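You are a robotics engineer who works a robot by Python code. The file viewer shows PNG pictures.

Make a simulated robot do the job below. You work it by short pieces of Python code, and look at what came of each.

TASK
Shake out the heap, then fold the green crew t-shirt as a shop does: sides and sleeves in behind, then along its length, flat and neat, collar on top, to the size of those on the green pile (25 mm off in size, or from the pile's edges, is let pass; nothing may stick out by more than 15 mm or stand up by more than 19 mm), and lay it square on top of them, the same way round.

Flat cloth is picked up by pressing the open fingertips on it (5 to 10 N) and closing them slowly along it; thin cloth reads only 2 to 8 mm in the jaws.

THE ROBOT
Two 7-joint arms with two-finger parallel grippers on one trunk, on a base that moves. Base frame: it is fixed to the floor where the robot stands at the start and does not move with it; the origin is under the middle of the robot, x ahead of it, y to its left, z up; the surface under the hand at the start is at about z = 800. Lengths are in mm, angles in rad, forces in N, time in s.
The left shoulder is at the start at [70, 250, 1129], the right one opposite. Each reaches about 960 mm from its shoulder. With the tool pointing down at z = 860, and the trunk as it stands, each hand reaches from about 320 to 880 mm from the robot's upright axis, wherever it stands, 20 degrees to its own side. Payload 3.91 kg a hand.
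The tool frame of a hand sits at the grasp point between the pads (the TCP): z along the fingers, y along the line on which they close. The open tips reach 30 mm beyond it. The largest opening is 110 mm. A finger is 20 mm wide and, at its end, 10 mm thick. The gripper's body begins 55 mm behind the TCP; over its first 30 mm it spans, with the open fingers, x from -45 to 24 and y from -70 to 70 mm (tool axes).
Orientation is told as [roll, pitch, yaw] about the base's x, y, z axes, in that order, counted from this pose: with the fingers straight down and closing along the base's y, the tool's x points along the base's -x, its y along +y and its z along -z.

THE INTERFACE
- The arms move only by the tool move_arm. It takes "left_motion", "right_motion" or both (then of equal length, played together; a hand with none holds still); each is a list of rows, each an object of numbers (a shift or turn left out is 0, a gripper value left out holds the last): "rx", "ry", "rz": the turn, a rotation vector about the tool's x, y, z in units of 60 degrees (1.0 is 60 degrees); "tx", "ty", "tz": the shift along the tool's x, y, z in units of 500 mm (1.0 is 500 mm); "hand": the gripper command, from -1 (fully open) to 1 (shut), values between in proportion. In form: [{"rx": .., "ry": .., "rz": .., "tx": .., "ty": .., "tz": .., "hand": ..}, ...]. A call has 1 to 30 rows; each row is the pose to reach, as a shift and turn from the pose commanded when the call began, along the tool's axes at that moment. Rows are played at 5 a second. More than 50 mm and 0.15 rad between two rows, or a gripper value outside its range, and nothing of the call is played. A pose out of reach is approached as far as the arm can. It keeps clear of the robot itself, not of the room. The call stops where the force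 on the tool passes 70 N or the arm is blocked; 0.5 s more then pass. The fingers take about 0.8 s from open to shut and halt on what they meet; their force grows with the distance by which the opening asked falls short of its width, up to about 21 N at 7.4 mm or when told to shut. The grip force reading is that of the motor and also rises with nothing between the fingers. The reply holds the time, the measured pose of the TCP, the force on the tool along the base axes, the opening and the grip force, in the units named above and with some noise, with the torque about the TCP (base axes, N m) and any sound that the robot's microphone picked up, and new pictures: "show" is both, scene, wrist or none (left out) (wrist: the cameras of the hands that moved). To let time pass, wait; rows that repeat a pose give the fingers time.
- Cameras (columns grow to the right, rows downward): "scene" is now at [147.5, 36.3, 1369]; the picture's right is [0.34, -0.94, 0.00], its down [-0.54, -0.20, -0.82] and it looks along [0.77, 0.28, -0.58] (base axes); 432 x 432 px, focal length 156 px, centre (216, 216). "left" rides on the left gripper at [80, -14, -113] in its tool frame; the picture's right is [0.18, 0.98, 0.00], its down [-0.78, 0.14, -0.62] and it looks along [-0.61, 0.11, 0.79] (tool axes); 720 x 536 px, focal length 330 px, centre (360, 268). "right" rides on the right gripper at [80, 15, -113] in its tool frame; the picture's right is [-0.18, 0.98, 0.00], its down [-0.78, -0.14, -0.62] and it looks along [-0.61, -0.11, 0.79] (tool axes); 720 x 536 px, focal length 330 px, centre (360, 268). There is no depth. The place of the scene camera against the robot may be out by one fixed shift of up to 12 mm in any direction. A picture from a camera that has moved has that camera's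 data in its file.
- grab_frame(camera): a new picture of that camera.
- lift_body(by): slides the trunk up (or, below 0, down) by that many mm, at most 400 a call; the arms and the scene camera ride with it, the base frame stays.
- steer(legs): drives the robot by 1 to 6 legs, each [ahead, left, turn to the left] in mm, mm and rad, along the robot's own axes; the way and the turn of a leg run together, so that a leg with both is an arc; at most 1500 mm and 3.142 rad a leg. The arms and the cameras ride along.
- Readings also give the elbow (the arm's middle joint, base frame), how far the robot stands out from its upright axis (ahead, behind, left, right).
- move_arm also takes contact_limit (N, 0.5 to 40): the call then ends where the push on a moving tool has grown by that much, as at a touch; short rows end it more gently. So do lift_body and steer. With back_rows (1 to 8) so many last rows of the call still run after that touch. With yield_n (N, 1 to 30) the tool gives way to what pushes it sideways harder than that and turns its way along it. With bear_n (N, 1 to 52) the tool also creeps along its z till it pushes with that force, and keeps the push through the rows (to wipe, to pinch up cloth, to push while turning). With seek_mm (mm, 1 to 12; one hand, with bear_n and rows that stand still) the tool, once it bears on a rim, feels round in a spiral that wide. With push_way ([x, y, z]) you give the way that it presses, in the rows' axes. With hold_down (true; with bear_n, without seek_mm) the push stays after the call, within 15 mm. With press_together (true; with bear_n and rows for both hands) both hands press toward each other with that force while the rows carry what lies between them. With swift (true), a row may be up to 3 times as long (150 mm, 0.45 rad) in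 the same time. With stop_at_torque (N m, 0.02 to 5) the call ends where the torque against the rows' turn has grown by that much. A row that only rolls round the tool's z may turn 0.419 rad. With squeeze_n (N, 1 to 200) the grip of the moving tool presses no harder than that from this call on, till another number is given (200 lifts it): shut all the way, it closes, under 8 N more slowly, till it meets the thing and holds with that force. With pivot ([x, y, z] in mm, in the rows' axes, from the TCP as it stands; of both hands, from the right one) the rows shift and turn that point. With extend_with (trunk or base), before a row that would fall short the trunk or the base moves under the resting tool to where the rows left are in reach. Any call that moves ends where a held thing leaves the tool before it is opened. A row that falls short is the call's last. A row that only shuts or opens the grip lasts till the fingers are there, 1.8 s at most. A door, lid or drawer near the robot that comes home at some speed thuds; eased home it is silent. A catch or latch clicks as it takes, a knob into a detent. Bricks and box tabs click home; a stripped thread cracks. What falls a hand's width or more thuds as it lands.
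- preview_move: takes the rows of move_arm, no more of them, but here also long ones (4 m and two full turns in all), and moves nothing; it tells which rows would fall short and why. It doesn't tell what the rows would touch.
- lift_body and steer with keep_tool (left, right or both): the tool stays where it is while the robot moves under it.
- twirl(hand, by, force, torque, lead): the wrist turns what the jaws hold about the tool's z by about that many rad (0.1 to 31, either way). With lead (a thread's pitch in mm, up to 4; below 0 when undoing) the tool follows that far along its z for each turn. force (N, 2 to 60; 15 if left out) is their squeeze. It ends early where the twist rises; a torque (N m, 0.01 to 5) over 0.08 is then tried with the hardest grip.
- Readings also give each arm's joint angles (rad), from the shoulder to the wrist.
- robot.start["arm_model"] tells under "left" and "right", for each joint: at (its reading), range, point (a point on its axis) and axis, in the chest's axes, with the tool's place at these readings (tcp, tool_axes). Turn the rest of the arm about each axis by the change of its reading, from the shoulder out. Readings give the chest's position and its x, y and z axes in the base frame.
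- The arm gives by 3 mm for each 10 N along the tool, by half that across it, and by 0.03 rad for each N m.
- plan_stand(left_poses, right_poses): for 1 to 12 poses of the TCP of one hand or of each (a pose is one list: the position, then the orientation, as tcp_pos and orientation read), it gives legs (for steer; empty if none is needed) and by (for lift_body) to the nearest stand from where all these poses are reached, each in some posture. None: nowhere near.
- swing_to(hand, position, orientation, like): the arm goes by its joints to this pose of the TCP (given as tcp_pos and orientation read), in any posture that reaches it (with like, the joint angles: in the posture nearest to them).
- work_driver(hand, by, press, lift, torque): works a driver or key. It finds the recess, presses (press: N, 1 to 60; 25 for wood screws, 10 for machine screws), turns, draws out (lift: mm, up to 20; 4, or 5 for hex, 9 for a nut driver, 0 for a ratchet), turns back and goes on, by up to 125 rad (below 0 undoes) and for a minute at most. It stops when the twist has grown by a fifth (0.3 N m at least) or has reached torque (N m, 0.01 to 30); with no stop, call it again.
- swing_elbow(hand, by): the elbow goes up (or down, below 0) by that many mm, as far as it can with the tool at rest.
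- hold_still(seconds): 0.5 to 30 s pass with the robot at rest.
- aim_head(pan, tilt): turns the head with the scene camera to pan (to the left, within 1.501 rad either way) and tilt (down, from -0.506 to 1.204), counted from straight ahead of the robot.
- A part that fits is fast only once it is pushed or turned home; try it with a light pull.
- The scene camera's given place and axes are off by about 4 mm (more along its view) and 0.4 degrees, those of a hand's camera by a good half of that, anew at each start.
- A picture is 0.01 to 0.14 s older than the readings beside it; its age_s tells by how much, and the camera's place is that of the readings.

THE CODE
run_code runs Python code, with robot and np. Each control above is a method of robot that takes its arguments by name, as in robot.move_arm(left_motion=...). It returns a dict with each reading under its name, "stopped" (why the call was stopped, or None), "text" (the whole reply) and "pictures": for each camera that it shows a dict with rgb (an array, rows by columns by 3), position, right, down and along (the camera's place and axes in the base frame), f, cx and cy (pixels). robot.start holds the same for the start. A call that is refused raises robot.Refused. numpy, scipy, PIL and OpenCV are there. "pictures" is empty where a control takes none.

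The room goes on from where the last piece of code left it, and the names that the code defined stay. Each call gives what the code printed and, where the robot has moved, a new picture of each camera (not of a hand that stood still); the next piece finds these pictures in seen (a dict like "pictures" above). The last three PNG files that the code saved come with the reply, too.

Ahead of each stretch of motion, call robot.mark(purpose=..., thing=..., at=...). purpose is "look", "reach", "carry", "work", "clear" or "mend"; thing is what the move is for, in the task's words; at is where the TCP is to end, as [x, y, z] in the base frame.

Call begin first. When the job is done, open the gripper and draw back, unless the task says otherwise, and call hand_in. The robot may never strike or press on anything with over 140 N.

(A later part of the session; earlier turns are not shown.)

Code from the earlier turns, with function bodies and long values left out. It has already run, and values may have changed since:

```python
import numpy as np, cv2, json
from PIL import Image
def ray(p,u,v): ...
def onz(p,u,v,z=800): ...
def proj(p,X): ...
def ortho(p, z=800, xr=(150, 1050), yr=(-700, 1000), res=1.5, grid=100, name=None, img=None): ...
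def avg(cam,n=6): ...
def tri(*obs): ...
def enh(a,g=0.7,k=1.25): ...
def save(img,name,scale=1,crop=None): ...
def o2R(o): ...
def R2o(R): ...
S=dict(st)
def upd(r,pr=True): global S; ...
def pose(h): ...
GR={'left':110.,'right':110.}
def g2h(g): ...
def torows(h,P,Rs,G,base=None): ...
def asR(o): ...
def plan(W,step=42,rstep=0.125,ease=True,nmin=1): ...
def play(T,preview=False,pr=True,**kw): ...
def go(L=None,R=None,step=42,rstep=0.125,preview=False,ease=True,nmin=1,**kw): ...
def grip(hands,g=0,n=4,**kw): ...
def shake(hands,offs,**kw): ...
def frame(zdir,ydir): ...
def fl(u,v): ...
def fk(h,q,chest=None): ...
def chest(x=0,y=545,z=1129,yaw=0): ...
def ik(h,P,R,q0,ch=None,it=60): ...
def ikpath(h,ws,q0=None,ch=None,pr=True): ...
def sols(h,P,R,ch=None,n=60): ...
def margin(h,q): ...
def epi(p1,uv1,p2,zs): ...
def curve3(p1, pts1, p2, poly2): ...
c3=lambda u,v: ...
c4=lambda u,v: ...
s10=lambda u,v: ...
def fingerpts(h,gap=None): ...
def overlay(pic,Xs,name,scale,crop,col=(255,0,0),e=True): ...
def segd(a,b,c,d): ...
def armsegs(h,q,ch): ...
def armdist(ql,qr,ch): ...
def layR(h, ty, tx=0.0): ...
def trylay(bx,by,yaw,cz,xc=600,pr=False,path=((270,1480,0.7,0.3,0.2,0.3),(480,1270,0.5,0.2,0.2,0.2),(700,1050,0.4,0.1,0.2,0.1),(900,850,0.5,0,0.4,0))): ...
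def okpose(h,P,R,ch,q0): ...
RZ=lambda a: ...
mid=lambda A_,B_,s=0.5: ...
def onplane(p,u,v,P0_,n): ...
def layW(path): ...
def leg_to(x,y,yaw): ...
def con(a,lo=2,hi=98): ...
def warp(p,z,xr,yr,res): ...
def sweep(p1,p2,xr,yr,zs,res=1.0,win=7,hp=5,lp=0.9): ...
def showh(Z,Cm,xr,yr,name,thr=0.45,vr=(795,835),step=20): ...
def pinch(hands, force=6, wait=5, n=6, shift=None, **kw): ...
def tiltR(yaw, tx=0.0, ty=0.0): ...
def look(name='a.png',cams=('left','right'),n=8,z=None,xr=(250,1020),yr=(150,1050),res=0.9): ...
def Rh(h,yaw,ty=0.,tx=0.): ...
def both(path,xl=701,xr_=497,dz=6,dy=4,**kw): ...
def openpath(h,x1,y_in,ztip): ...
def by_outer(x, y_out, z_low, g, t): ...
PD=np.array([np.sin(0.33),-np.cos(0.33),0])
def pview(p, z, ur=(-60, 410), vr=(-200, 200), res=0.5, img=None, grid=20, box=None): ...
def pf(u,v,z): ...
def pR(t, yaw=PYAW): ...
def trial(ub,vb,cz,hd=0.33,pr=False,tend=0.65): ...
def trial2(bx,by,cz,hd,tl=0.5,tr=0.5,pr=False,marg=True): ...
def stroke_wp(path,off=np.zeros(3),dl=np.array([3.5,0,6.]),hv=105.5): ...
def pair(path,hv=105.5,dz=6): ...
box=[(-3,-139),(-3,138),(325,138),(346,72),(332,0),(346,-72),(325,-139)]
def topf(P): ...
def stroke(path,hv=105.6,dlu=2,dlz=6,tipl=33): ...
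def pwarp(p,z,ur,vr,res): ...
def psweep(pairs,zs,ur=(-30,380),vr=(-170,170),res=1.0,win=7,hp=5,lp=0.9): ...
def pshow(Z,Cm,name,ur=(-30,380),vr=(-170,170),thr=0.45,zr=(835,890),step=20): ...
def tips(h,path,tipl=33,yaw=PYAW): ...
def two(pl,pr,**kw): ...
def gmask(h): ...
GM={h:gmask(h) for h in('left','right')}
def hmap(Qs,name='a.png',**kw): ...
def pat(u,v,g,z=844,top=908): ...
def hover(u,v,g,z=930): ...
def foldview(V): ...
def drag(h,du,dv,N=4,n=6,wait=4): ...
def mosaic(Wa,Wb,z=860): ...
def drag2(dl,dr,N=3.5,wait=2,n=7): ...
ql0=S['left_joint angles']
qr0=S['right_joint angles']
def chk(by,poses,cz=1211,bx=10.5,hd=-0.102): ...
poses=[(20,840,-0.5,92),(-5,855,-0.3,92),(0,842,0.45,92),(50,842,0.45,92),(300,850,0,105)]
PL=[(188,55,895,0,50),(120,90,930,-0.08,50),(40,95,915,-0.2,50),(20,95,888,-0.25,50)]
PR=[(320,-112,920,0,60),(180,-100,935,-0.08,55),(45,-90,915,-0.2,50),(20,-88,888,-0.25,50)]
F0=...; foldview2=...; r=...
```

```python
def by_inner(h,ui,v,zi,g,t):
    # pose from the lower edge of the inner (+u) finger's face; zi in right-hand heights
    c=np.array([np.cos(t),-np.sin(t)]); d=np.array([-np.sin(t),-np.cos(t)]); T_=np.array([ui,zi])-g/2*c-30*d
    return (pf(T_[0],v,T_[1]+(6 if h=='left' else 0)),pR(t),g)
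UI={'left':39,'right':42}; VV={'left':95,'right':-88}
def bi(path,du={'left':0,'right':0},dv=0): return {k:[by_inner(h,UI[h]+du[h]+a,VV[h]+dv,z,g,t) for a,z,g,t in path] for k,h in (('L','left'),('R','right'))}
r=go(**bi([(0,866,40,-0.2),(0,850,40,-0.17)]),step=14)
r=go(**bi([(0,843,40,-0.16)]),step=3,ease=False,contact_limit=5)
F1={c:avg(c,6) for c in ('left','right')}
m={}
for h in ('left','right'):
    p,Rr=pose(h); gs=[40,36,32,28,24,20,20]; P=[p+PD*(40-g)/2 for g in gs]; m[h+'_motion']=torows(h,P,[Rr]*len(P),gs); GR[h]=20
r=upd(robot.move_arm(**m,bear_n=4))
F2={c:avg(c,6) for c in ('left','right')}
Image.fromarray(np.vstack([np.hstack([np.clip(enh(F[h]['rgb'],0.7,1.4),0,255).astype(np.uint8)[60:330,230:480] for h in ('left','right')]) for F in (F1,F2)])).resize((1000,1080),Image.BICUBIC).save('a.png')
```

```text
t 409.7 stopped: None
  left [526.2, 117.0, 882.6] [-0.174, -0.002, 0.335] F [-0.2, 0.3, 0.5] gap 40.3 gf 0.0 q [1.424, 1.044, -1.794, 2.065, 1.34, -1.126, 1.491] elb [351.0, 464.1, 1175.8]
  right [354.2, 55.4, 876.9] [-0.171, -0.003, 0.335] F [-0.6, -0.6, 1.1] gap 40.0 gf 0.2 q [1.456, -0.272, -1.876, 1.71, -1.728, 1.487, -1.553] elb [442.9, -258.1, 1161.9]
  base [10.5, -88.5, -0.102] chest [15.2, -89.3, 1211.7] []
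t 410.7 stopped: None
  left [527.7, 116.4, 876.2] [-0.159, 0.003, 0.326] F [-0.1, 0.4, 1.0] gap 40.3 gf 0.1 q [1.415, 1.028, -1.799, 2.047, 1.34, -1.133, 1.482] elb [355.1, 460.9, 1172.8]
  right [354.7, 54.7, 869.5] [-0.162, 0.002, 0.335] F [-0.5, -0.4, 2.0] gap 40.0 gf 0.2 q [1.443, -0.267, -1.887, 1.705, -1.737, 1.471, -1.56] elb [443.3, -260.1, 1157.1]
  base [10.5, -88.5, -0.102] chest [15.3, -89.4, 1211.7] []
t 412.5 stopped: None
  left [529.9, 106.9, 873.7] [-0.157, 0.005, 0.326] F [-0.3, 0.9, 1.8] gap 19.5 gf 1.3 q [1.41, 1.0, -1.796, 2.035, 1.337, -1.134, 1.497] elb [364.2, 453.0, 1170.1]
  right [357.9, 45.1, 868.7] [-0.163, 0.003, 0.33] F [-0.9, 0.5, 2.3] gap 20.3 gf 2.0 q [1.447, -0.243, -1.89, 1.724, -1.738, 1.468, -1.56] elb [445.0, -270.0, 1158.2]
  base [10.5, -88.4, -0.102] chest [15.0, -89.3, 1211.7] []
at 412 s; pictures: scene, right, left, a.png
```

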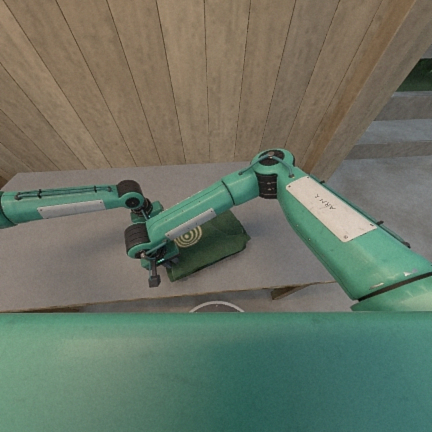

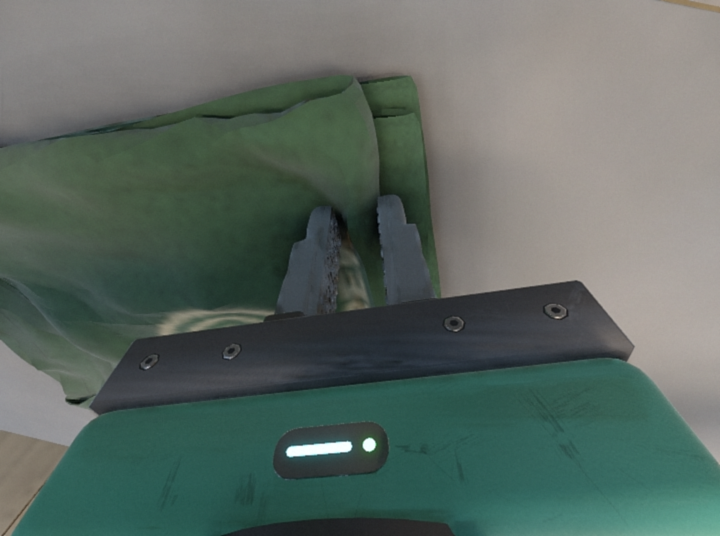

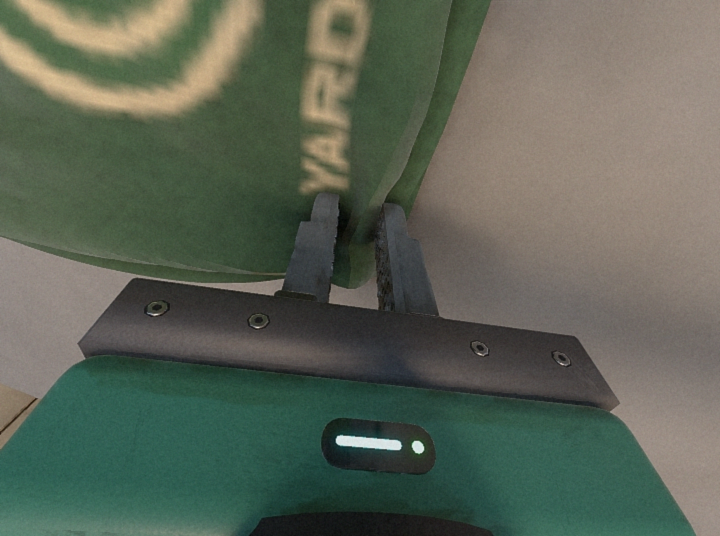

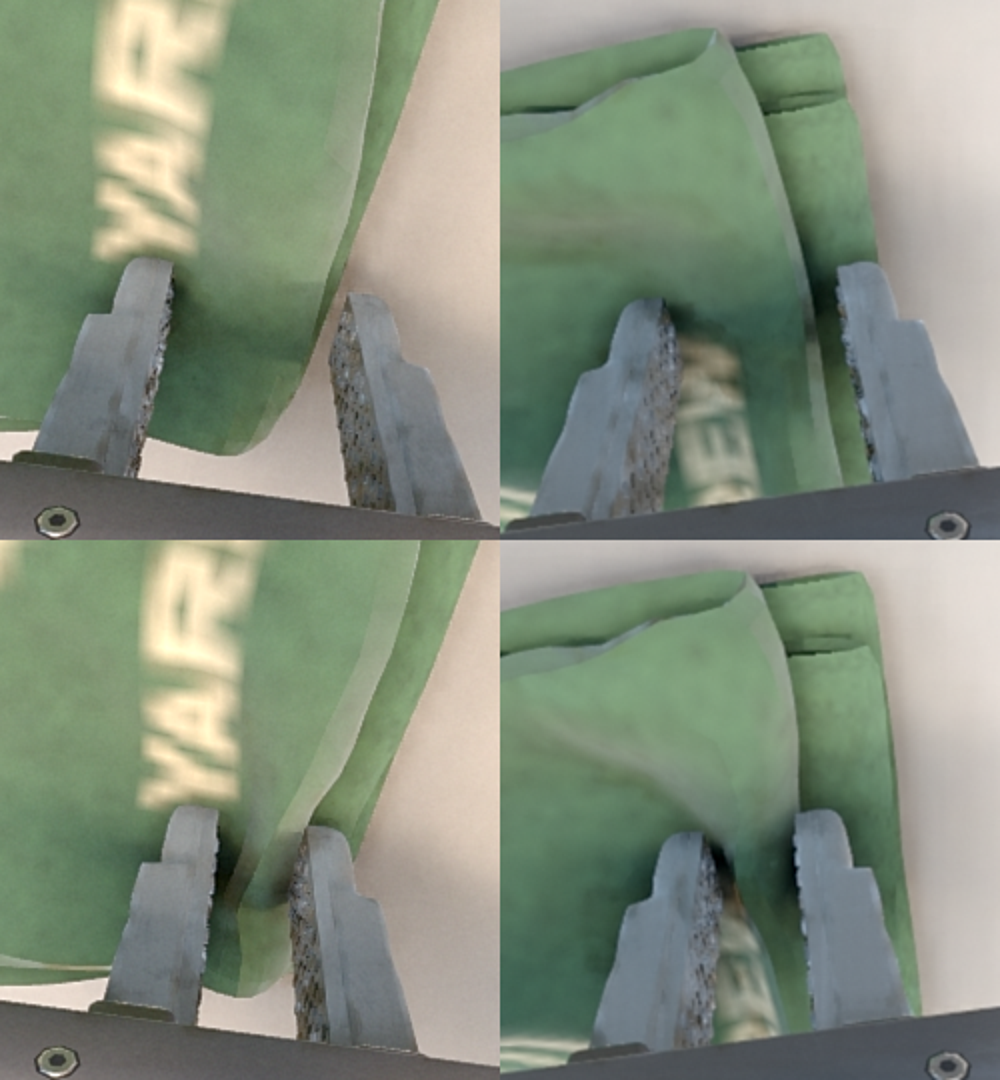

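```python
m={}
for h in ('left','right'):
    p,Rr=pose(h); gs=[15,10,0,0,0]; P=[p+PD*d for d in (2,3.5,4,4,4)]; m[h+'_motion']=torows(h,P,[Rr]*len(P),gs); GR[h]=0
r=upd(robot.move_arm(**m,squeeze_n=8))
F3={c:avg(c,6) for c in ('left','right')}
Image.fromarray(np.hstack([np.clip(enh(F3[h]['rgb'],0.7,1.4),0,255).astype(np.uint8)[60:330,230:480] for h in ('left','right')])).resize((1000,540),Image.BICUBIC).save('a.png')
print(topf(S['left_tcp_pos']),topf(S['right_tcp_pos']))
```

```text
t 414.1 stopped: None
  left [531.7, 103.1, 873.5] [-0.154, 0.002, 0.326] F [-0.9, 1.0, 2.3] gap 6.8 gf 9.7 q [1.408, 0.988, -1.794, 2.03, 1.332, -1.14, 1.508] elb [367.2, 450.1, 1170.0]
  right [359.3, 41.3, 869.0] [-0.159, -0.004, 0.33] F [0.2, 1.4, 3.0] gap 3.9 gf 14.4 q [1.45, -0.23, -1.892, 1.737, -1.745, 1.463, -1.557] elb [446.0, -273.9, 1159.0]
  base [10.5, -88.4, -0.102] chest [14.9, -89.1, 1211.7] []
[ 29.4  95.3 873.5] [ 32.  -87.8 869. ]
at 415 s; pictures: scene, right, left, a.png
```

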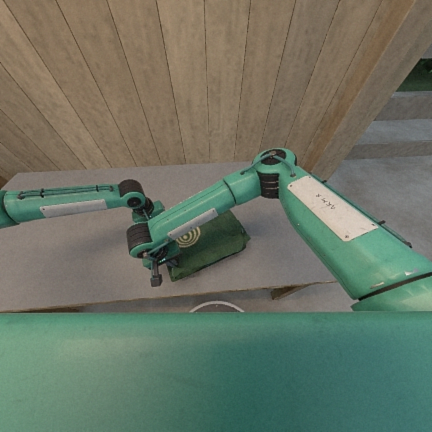

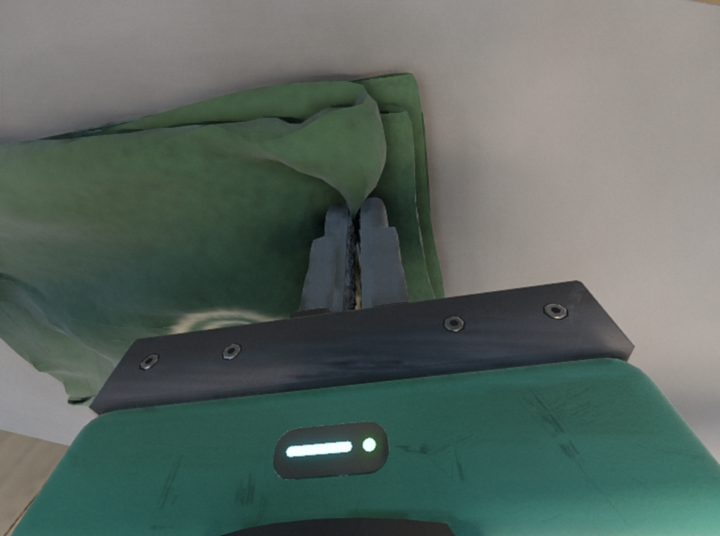

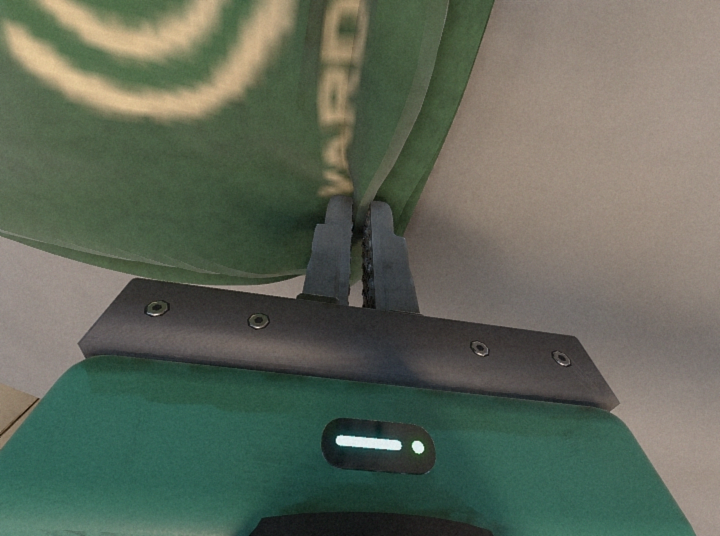

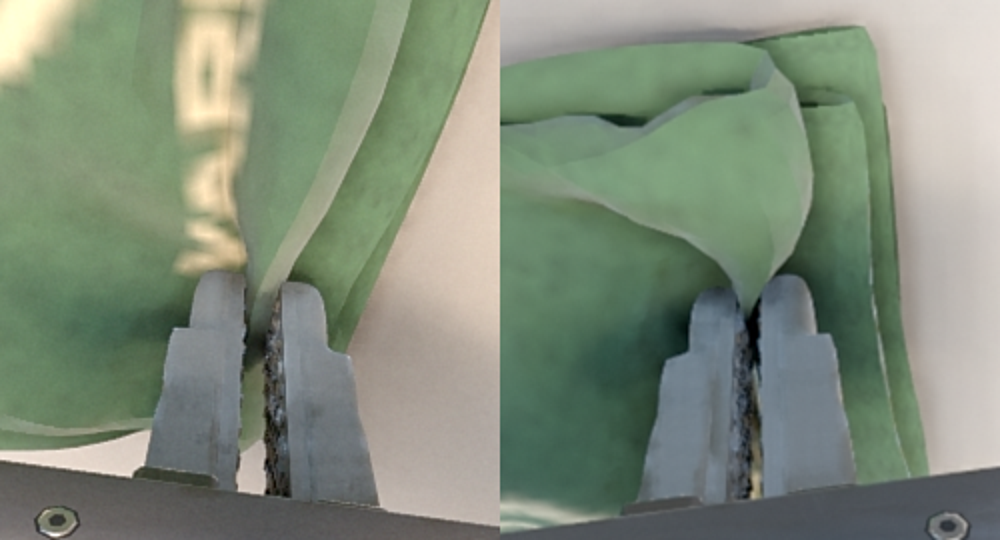

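```python
def cur_tip(h):
    p,Rr=pose(h); q=topf(p+Rr[:,2]*30); q[2]-=6 if h=='left' else 0; return q
def tp(h,path):  # true tip centre (30 mm), right-hand heights, no u offset
    return [(pf(u+30*np.sin(t),v,z+30*np.cos(t)+(6 if h=='left' else 0)),pR(t),g) for u,v,z,t,g in path]
tl,tr=cur_tip('left'),cur_tip('right'); print(tl,tr)
L=tp('left',[(tl[0]-2,tl[1]+1,850,-0.14,0),(tl[0]-32,tl[1]+11,852,-0.05,0)]); R=tp('right',[(tr[0]-3,tr[1]+1,850,-0.14,0),(tr[0]-46,tr[1]+11,852,-0.03,0)])
r=go(L=L,R=R,step=7,preview=True)
if 'every row' in r['text']:
    robot.mark(purpose='mend',thing='cross fold of the green crew t-shirt',at=[float(x) for x in R[-1][0].round()])
    r=go(L=L,R=R,step=7)
    F4={c:avg(c,8) for c in ('left','right','scene')}
    Image.fromarray(foldview2(F4,ur=(-60,130))).save('a.png')
    Image.fromarray(np.vstack([pview(V['scene'],855,box=box,vr=(-180,60)) for V in (F0,F4)])).save('s.png')
```

```text
[ 34.   95.2 837.9] [ 36.7 -87.7 839.4]
9 rows; every row is in reach
t 417.2 stopped: None
  left [532.7, 133.7, 887.6] [-0.054, 0.0, 0.333] F [-0.2, -0.3, -0.1] gap 6.5 gf 8.4 q [1.447, 1.019, -1.792, 2.03, 1.363, -1.255, 1.475] elb [359.8, 458.0, 1180.0]
  right [356.1, 83.9, 880.9] [-0.033, 0.0, 0.331] F [-0.4, -1.0, 0.4] gap 4.2 gf 8.8 q [1.426, -0.262, -1.834, 1.682, -1.744, 1.4, -1.59] elb [443.0, -262.1, 1150.7]
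  base [10.5, -88.4, -0.102] chest [15.4, -89.5, 1211.7] []
at 418 s; pictures: scene, right, left, a.png, s.png
```

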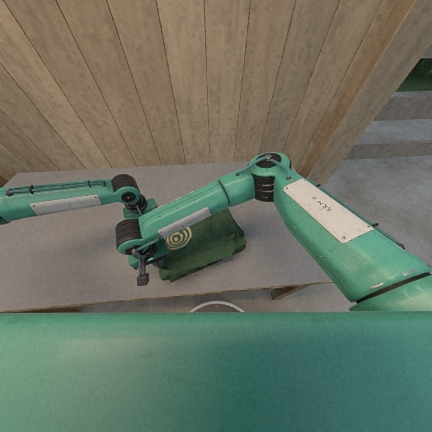

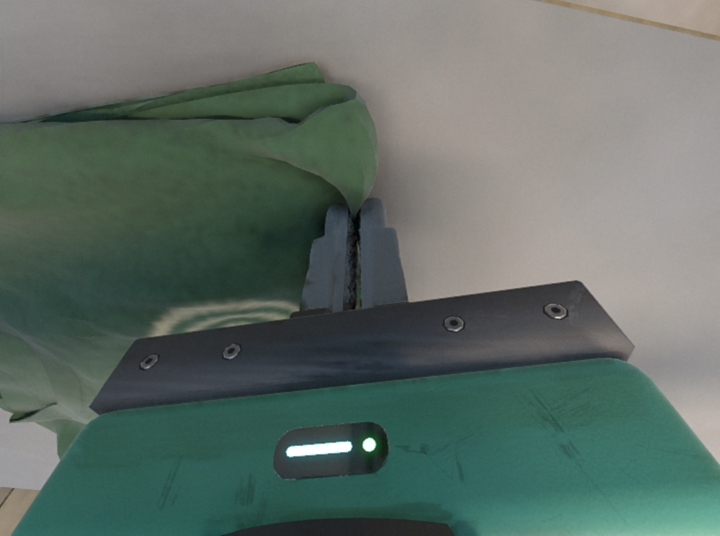

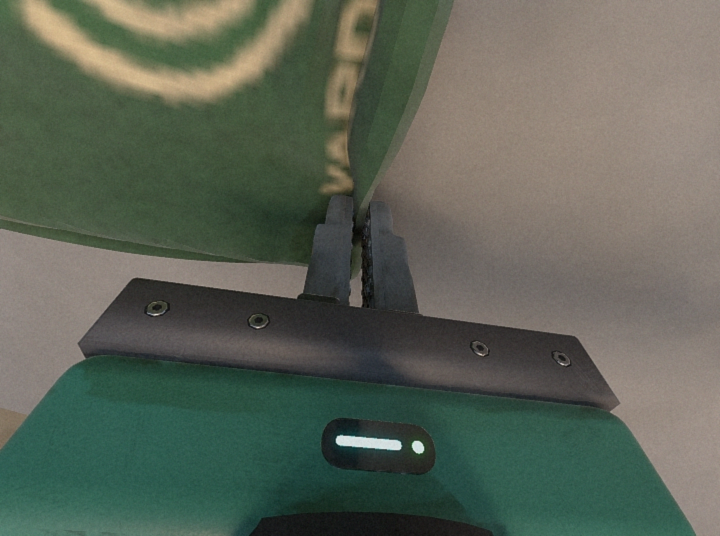

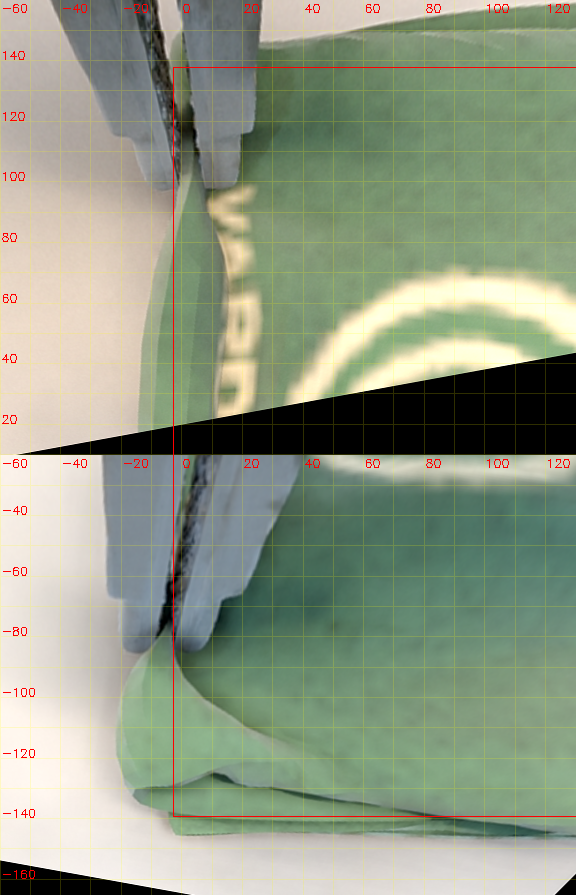

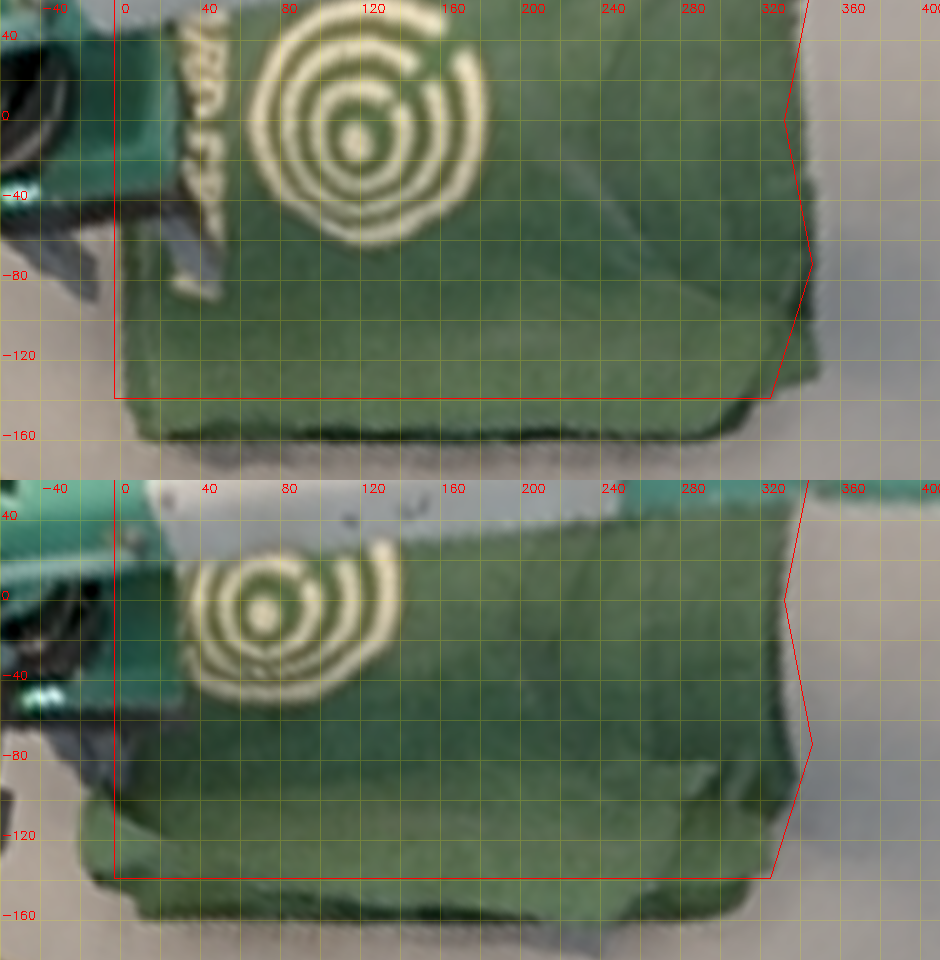

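```python
def by_io(h,I,O,v):
    # pose from the lower edges of the inner (+u) and outer finger faces, (u,z) in right-hand heights
    I=np.array(I,float); O=np.array(O,float); d=I-O; g=float(np.hypot(*d)); t=float(-np.arctan2(d[1],d[0]))
    return by_inner(h,I[0],v,I[1],g,t)
tl,tr=cur_tip('left'),cur_tip('right'); print(tl,tr); VL,VR=tl[1]+0.5,tr[1]+0.5
r=go(L=tp('left',[(-9,VL,852,-0.05,0)]),R=tp('right',[(-24,VR,852,-0.05,0)]),step=6)
def io(pl,pr,**kw): return go(L=[by_io('left',I,O,VL) for I,O in pl],R=[by_io('right',I,O,VR) for I,O in pr],**kw)
pl=[((-2,851),(-24,848)),((14,846),(-30,835)),((28,842),(-32,826))]
pr=[((-15,851),(-37,848)),((4,846),(-40,835)),((20,842),(-40,826))]
r=io(pl,pr,step=6,rstep=0.07,nmin=8,preview=True)
if 'every row' in r['text']:
    r=io(pl,pr,step=6,rstep=0.07,nmin=8,squeeze_n=200)
    F5={c:avg(c,8) for c in ('left','right','scene')}
    Image.fromarray(foldview2(F5,ur=(-70,120))).save('a.png')
    Image.fromarray(np.vstack([pview(V['scene'],855,box=box,vr=(-180,60)) for V in (F4,F5)])).save('s.png')
```

```text
[  2.4 106.2 851.6] [ -8.4 -77.  850.9]
t 418.7 stopped: None
  left [529.4, 144.5, 887.3] [-0.054, 0.0, 0.333] F [0.3, -0.6, 0.0] gap 6.5 gf 8.3 q [1.443, 1.047, -1.791, 2.039, 1.361, -1.253, 1.457] elb [351.0, 464.8, 1179.9]
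  right [352.1, 99.5, 881.8] [-0.044, 0.005, 0.332] F [-0.2, -0.8, 0.1] gap 4.2 gf 8.9 q [1.421, -0.305, -1.831, 1.639, -1.73, 1.412, -1.592] elb [438.1, -244.9, 1150.9]
  base [10.5, -88.5, -0.102] chest [15.4, -89.3, 1211.7] []
8 rows; every row is in reach
t 421.1 stopped: None
  left [529.4, 144.3, 869.8] [-0.256, 0.0, 0.325] F [-0.3, 1.0, 0.7] gap 62.1 gf 0.1 q [1.388, 1.131, -1.794, 2.046, 1.367, -1.014, 1.363] elb [321.8, 485.1, 1172.0]
  right [353.0, 92.3, 863.7] [-0.264, -0.003, 0.326] F [-0.5, 0.4, 1.2] gap 62.7 gf 0.0 q [1.407, -0.401, -1.892, 1.543, -1.728, 1.576, -1.576] elb [426.2, -208.2, 1145.9]
  base [10.5, -88.4, -0.102] chest [14.8, -88.3, 1210.6] []
at 422 s; pictures: scene, right, left, a.png, s.png
```

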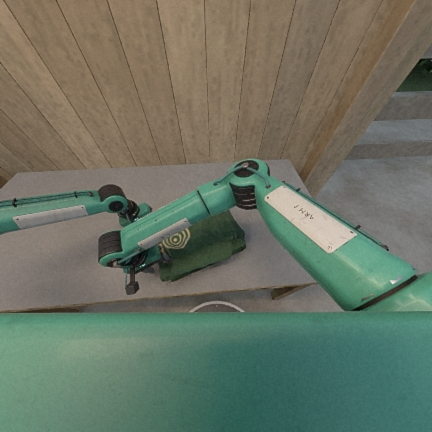

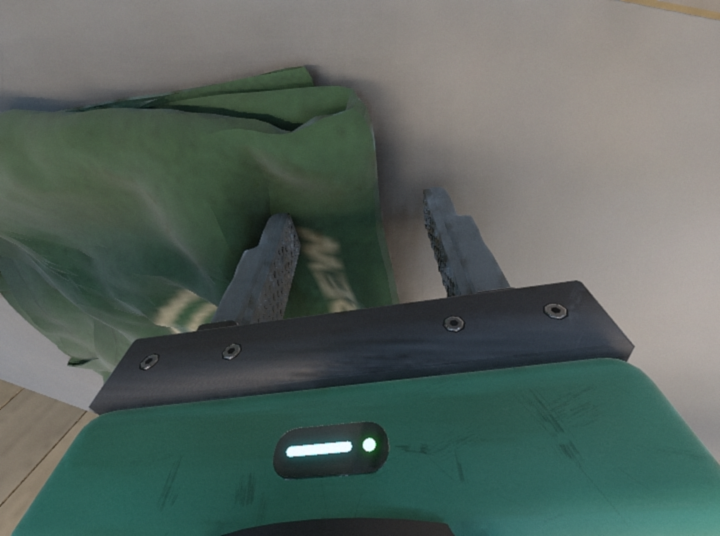

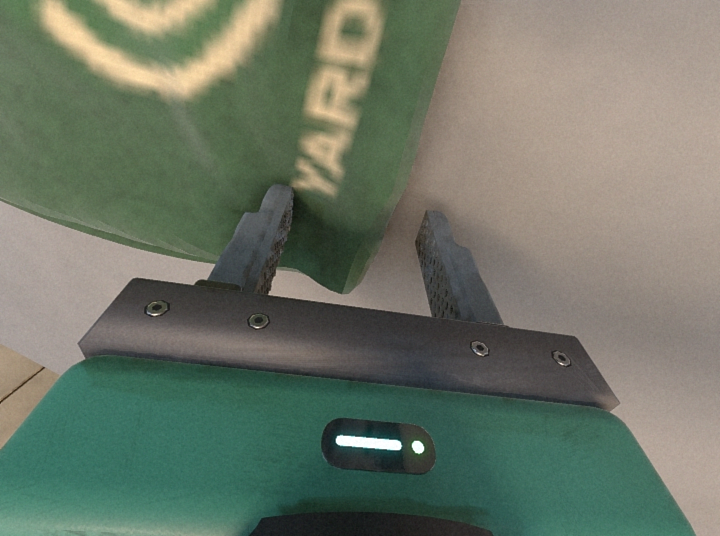

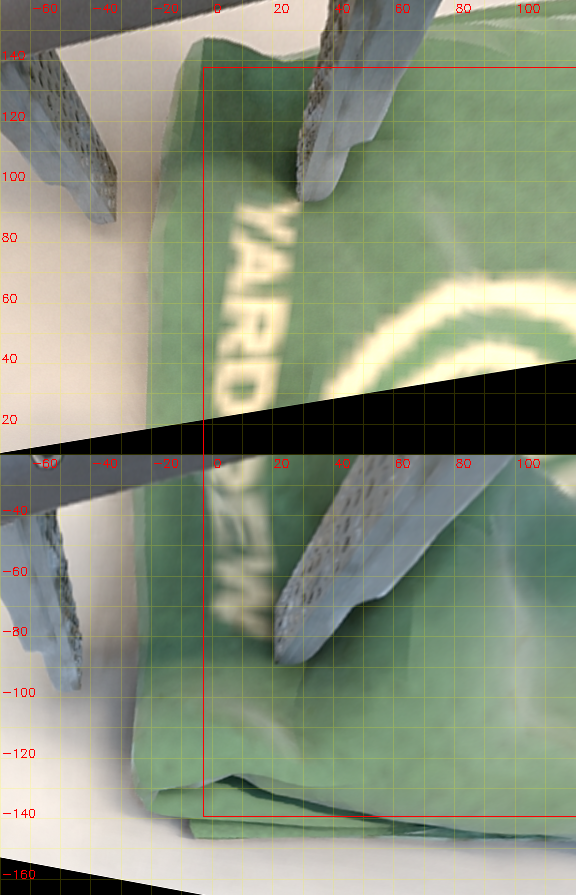

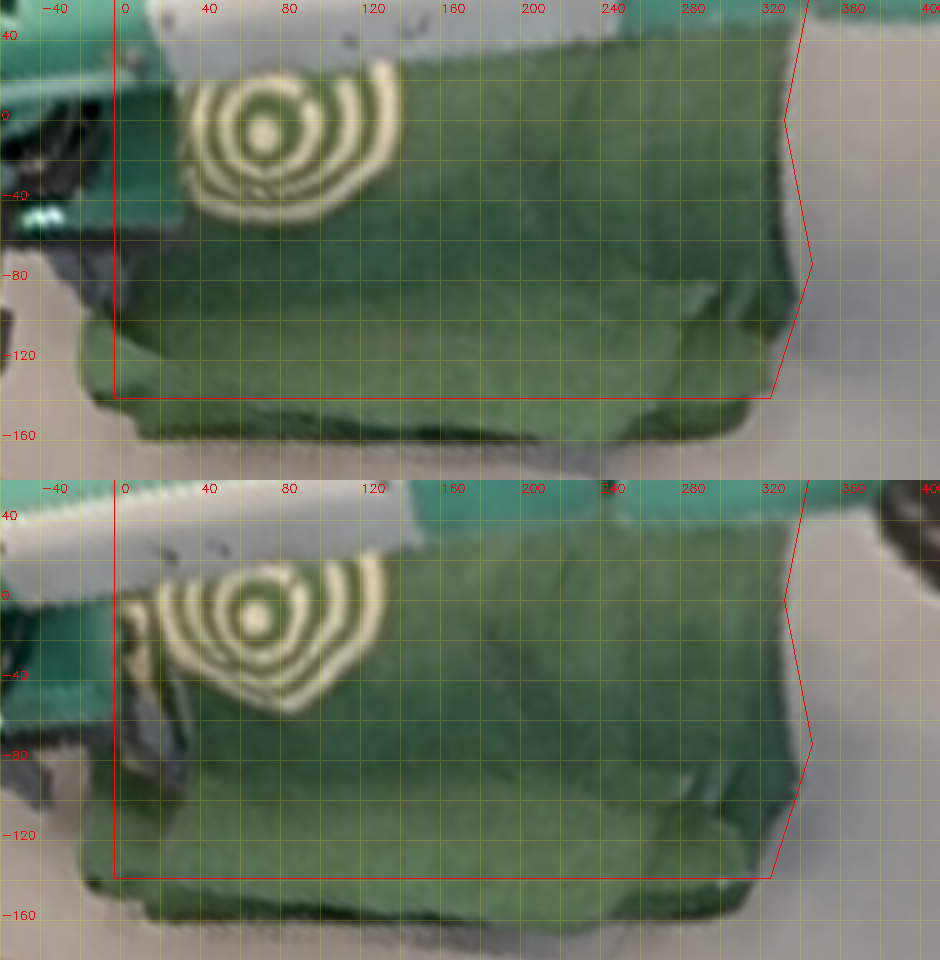

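```python
base=[((21,841.5),(-28,834)),((24,842),(-22,843)),((29,843),(-16,850)),((39,844),(-7,855))]
sh=lambda P,d:[((I[0]+d,I[1]),(O[0]+d,O[1])) for I,O in P]
robot.mark(purpose='mend',thing='cross fold of the green crew t-shirt',at=[float(x) for x in pf(45,VR,872).round()])
r=io(sh(base,7),base,step=5,rstep=0.07,nmin=10)
F6={c:avg(c,8) for c in ('left','right','scene')}
Image.fromarray(foldview2(F6,ur=(-70,120))).save('a.png')
Image.fromarray(np.vstack([pview(V['scene'],855,box=box,vr=(-180,60)) for V in (F5,F6)])).save('s.png')
```

```text
t 424.8 stopped: None
  left [542.8, 106.4, 884.9] [0.23, -0.002, 0.335] F [-0.3, 1.1, 1.2] gap 45.8 gf 0.0 q [1.489, 0.796, -1.841, 1.913, 1.398, -1.511, 1.583] elb [422.2, 393.0, 1181.1]
  right [367.2, 54.0, 878.0] [0.239, 0.002, 0.332] F [-0.8, 1.6, 1.3] gap 46.0 gf 0.1 q [1.333, -0.035, -1.768, 1.826, -1.827, 1.216, -1.676] elb [443.9, -351.0, 1113.1]
  base [10.5, -88.4, -0.102] chest [14.7, -89.7, 1210.6] []
at 427 s; pictures: scene, right, left, a.png, s.png
```

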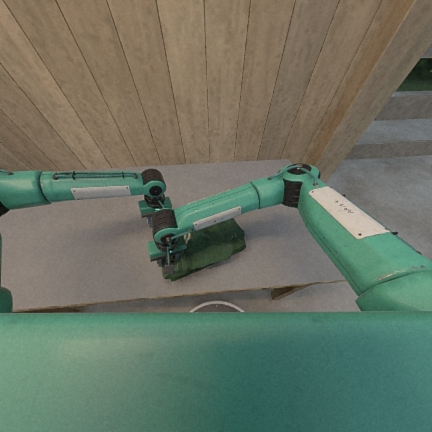

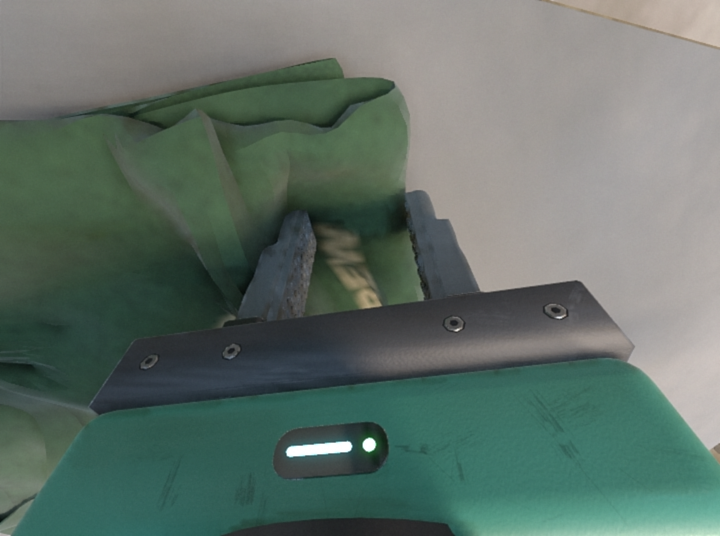

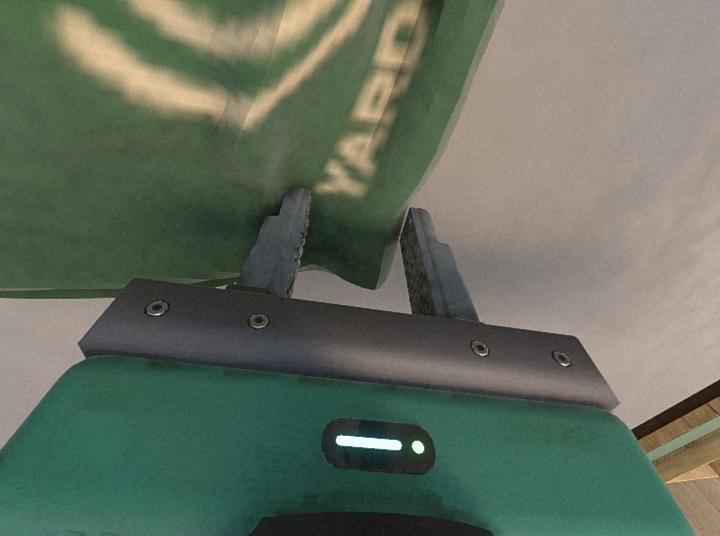

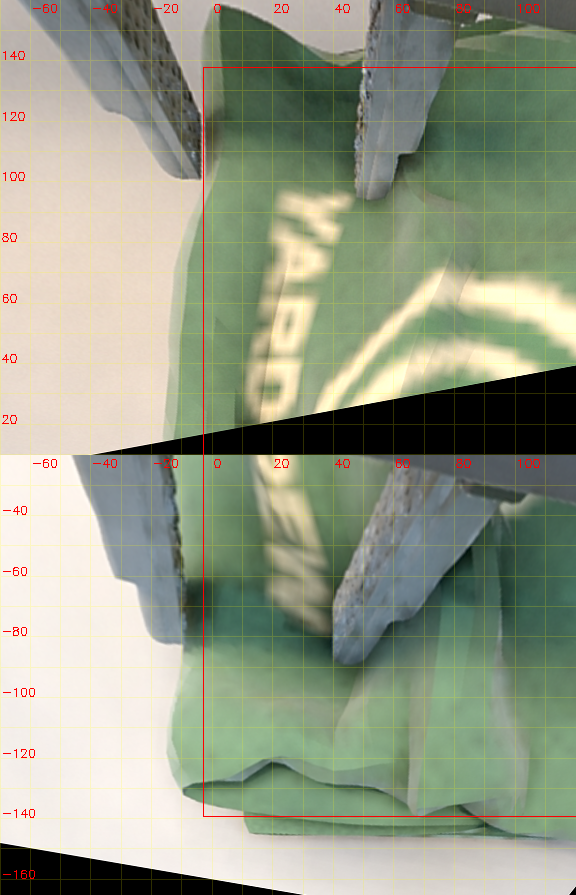

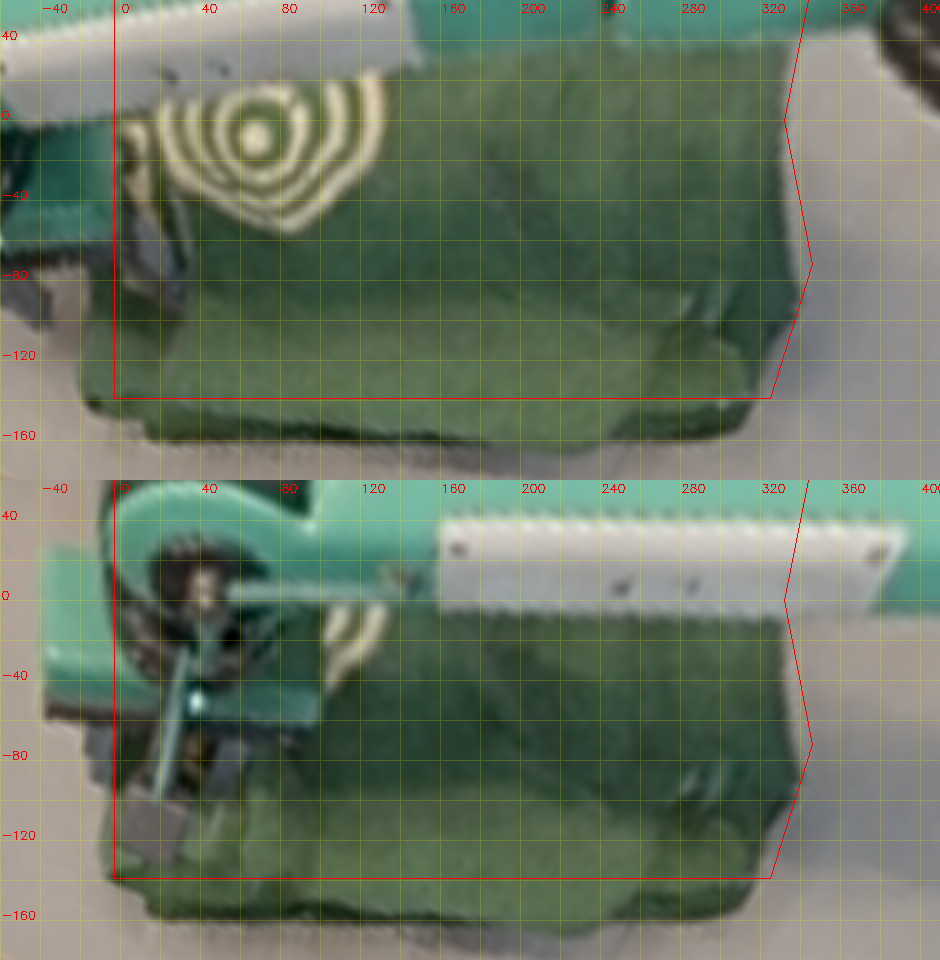

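```python
base=[((50,845),(3,857)),((62,845),(14,855)),((67,844),(19,849)),((67,842),(19,841))]
r=io(sh(base,7),base,step=5,rstep=0.07,nmin=10)
F7={c:avg(c,8) for c in ('left','right','scene')}
Image.fromarray(foldview2(F7,ur=(-50,140))).save('a.png')
Image.fromarray(np.vstack([pview(V['scene'],855,box=box,vr=(-180,60)) for V in (F6,F7)])).save('s.png')
```

```text
t 433.4 stopped: None
  left [548.5, 87.9, 877.7] [-0.021, 0.004, 0.323] F [-0.8, 0.6, 3.2] gap 48.4 gf 0.0 q [1.435, 0.871, -1.787, 1.95, 1.365, -1.288, 1.536] elb [401.0, 416.9, 1170.0]
  right [373.0, 35.3, 873.0] [-0.028, -0.004, 0.327] F [-0.6, 1.7, 2.0] gap 48.6 gf 0.0 q [1.408, -0.127, -1.834, 1.78, -1.791, 1.396, -1.611] elb [449.0, -315.1, 1142.0]
  base [10.5, -88.5, -0.102] chest [14.5, -89.5, 1210.8] []
at 436 s; pictures: scene, right, left, a.png, s.png
```

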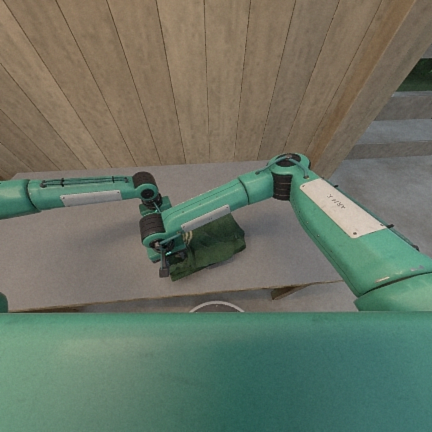

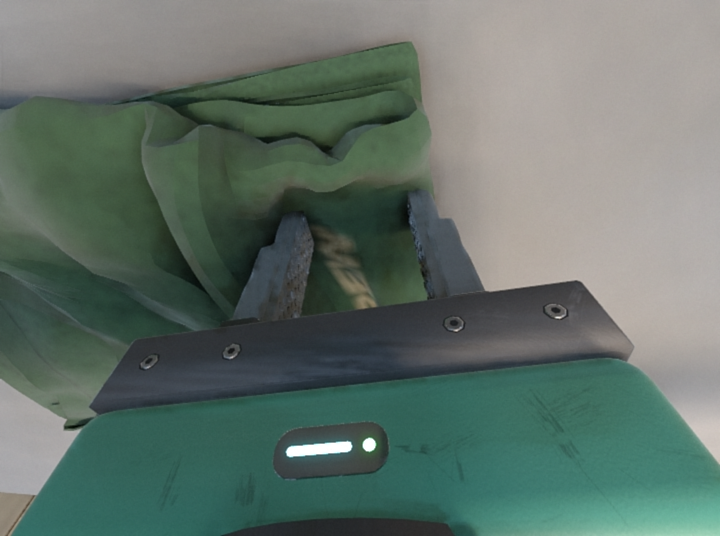

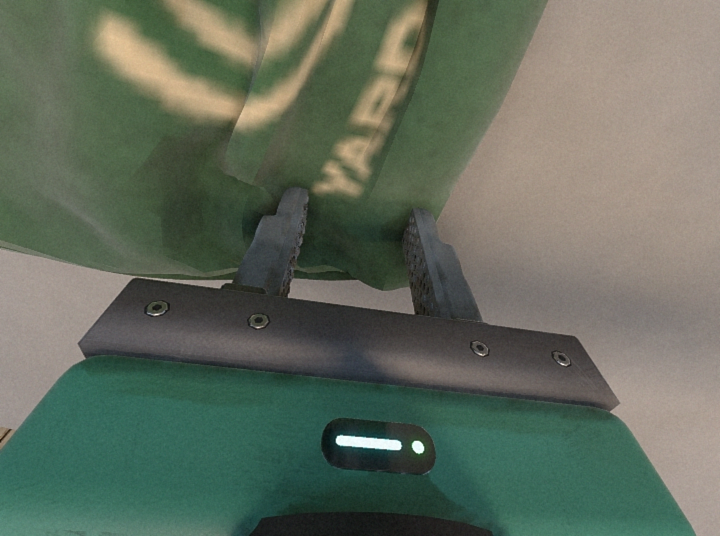

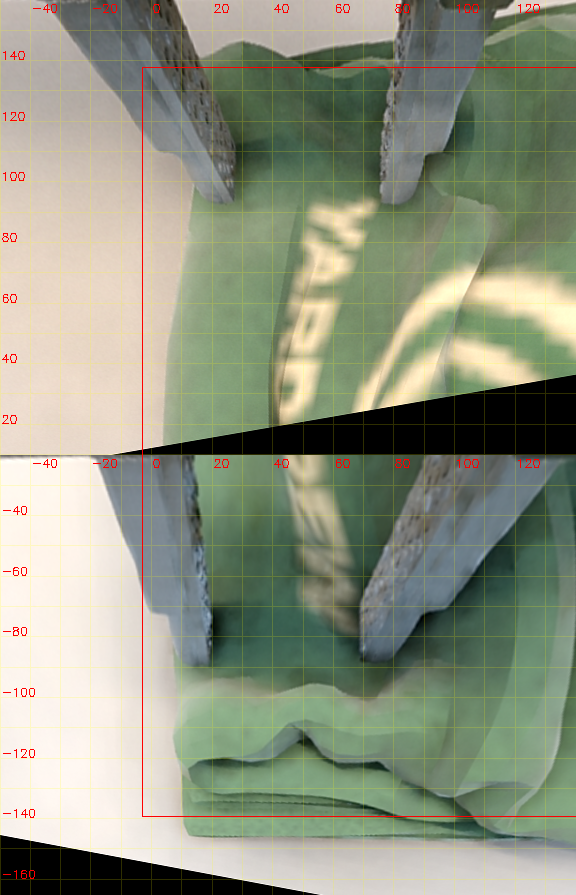

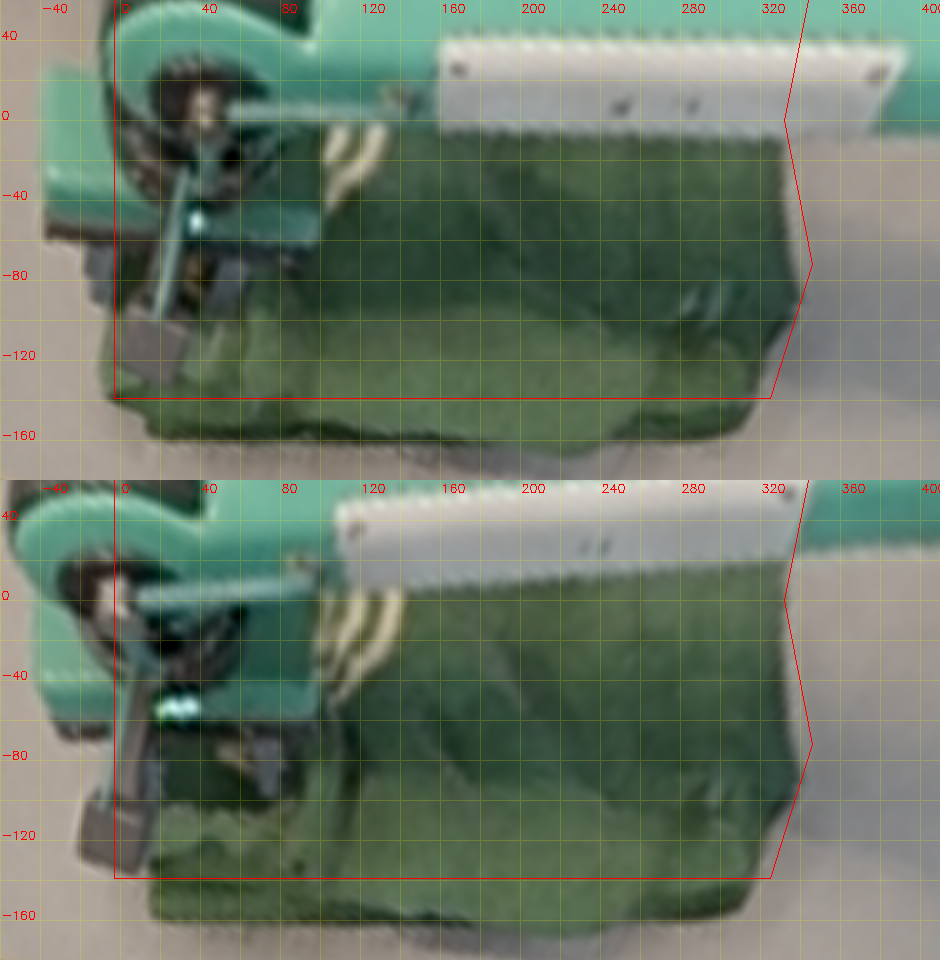

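```python
robot.mark(purpose='reach',thing='shoulders of the folded t-shirt',at=[float(x) for x in pf(215,-95,990).round()])
r=two([(46,106,880,0,48),(70,106,945,0,25),(130,106,965,0,0)],[(41,-77,880,0,48),(70,-85,945,0,25),(130,-92,965,0,0)],step=30); G1={c:avg(c,8) for c in ('left','right')}
r=two([(205,106,960,0,0)],[(205,-95,960,0,0)],step=30); G2={c:avg(c,8) for c in ('left','right','scene')}
for Q in (G1,G2):
    for h in GM: Q[h]['mask']=GM[h]
Image.fromarray(mosaic(G1,G2,865)).save('b.png'); Image.fromarray(pview(G2['scene'],865,box=box)).save('s.png')
```

```text
t 438.0 stopped: None
  left [575.1, 8.0, 1003.0] [0.002, 0.0, 0.332] F [0.0, 0.2, 0.1] gap 0.0 gf 16.2 q [1.632, 0.682, -1.684, 1.878, 1.588, -1.485, 1.62] elb [447.8, 355.1, 1227.2]
  right [387.7, -53.8, 996.7] [0.002, 0.002, 0.333] F [-0.3, 0.0, 0.3] gap 0.0 gf 16.8 q [1.58, 0.133, -1.635, 2.037, -1.595, 1.508, -1.667] elb [450.0, -418.1, 1212.1]
  base [10.5, -88.4, -0.102] chest [15.5, -90.4, 1209.4] []
t 439.2 stopped: None
  left [600.1, -61.4, 998.9] [0.002, 0.0, 0.332] F [-0.1, -0.2, -0.2] gap 0.0 gf 16.1 q [1.606, 0.499, -1.663, 1.714, 1.587, -1.492, 1.641] elb [480.0, 289.0, 1219.9]
  right [408.7, -125.6, 992.9] [0.002, 0.002, 0.333] F [-0.5, 0.1, 0.2] gap 0.0 gf 16.7 q [1.576, 0.332, -1.648, 2.117, -1.607, 1.503, -1.784] elb [428.1, -495.1, 1210.0]
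  base [10.5, -88.4, -0.102] chest [15.6, -91.3, 1209.4] []
at 439 s; pictures: scene, right, left, b.png, s.png
```

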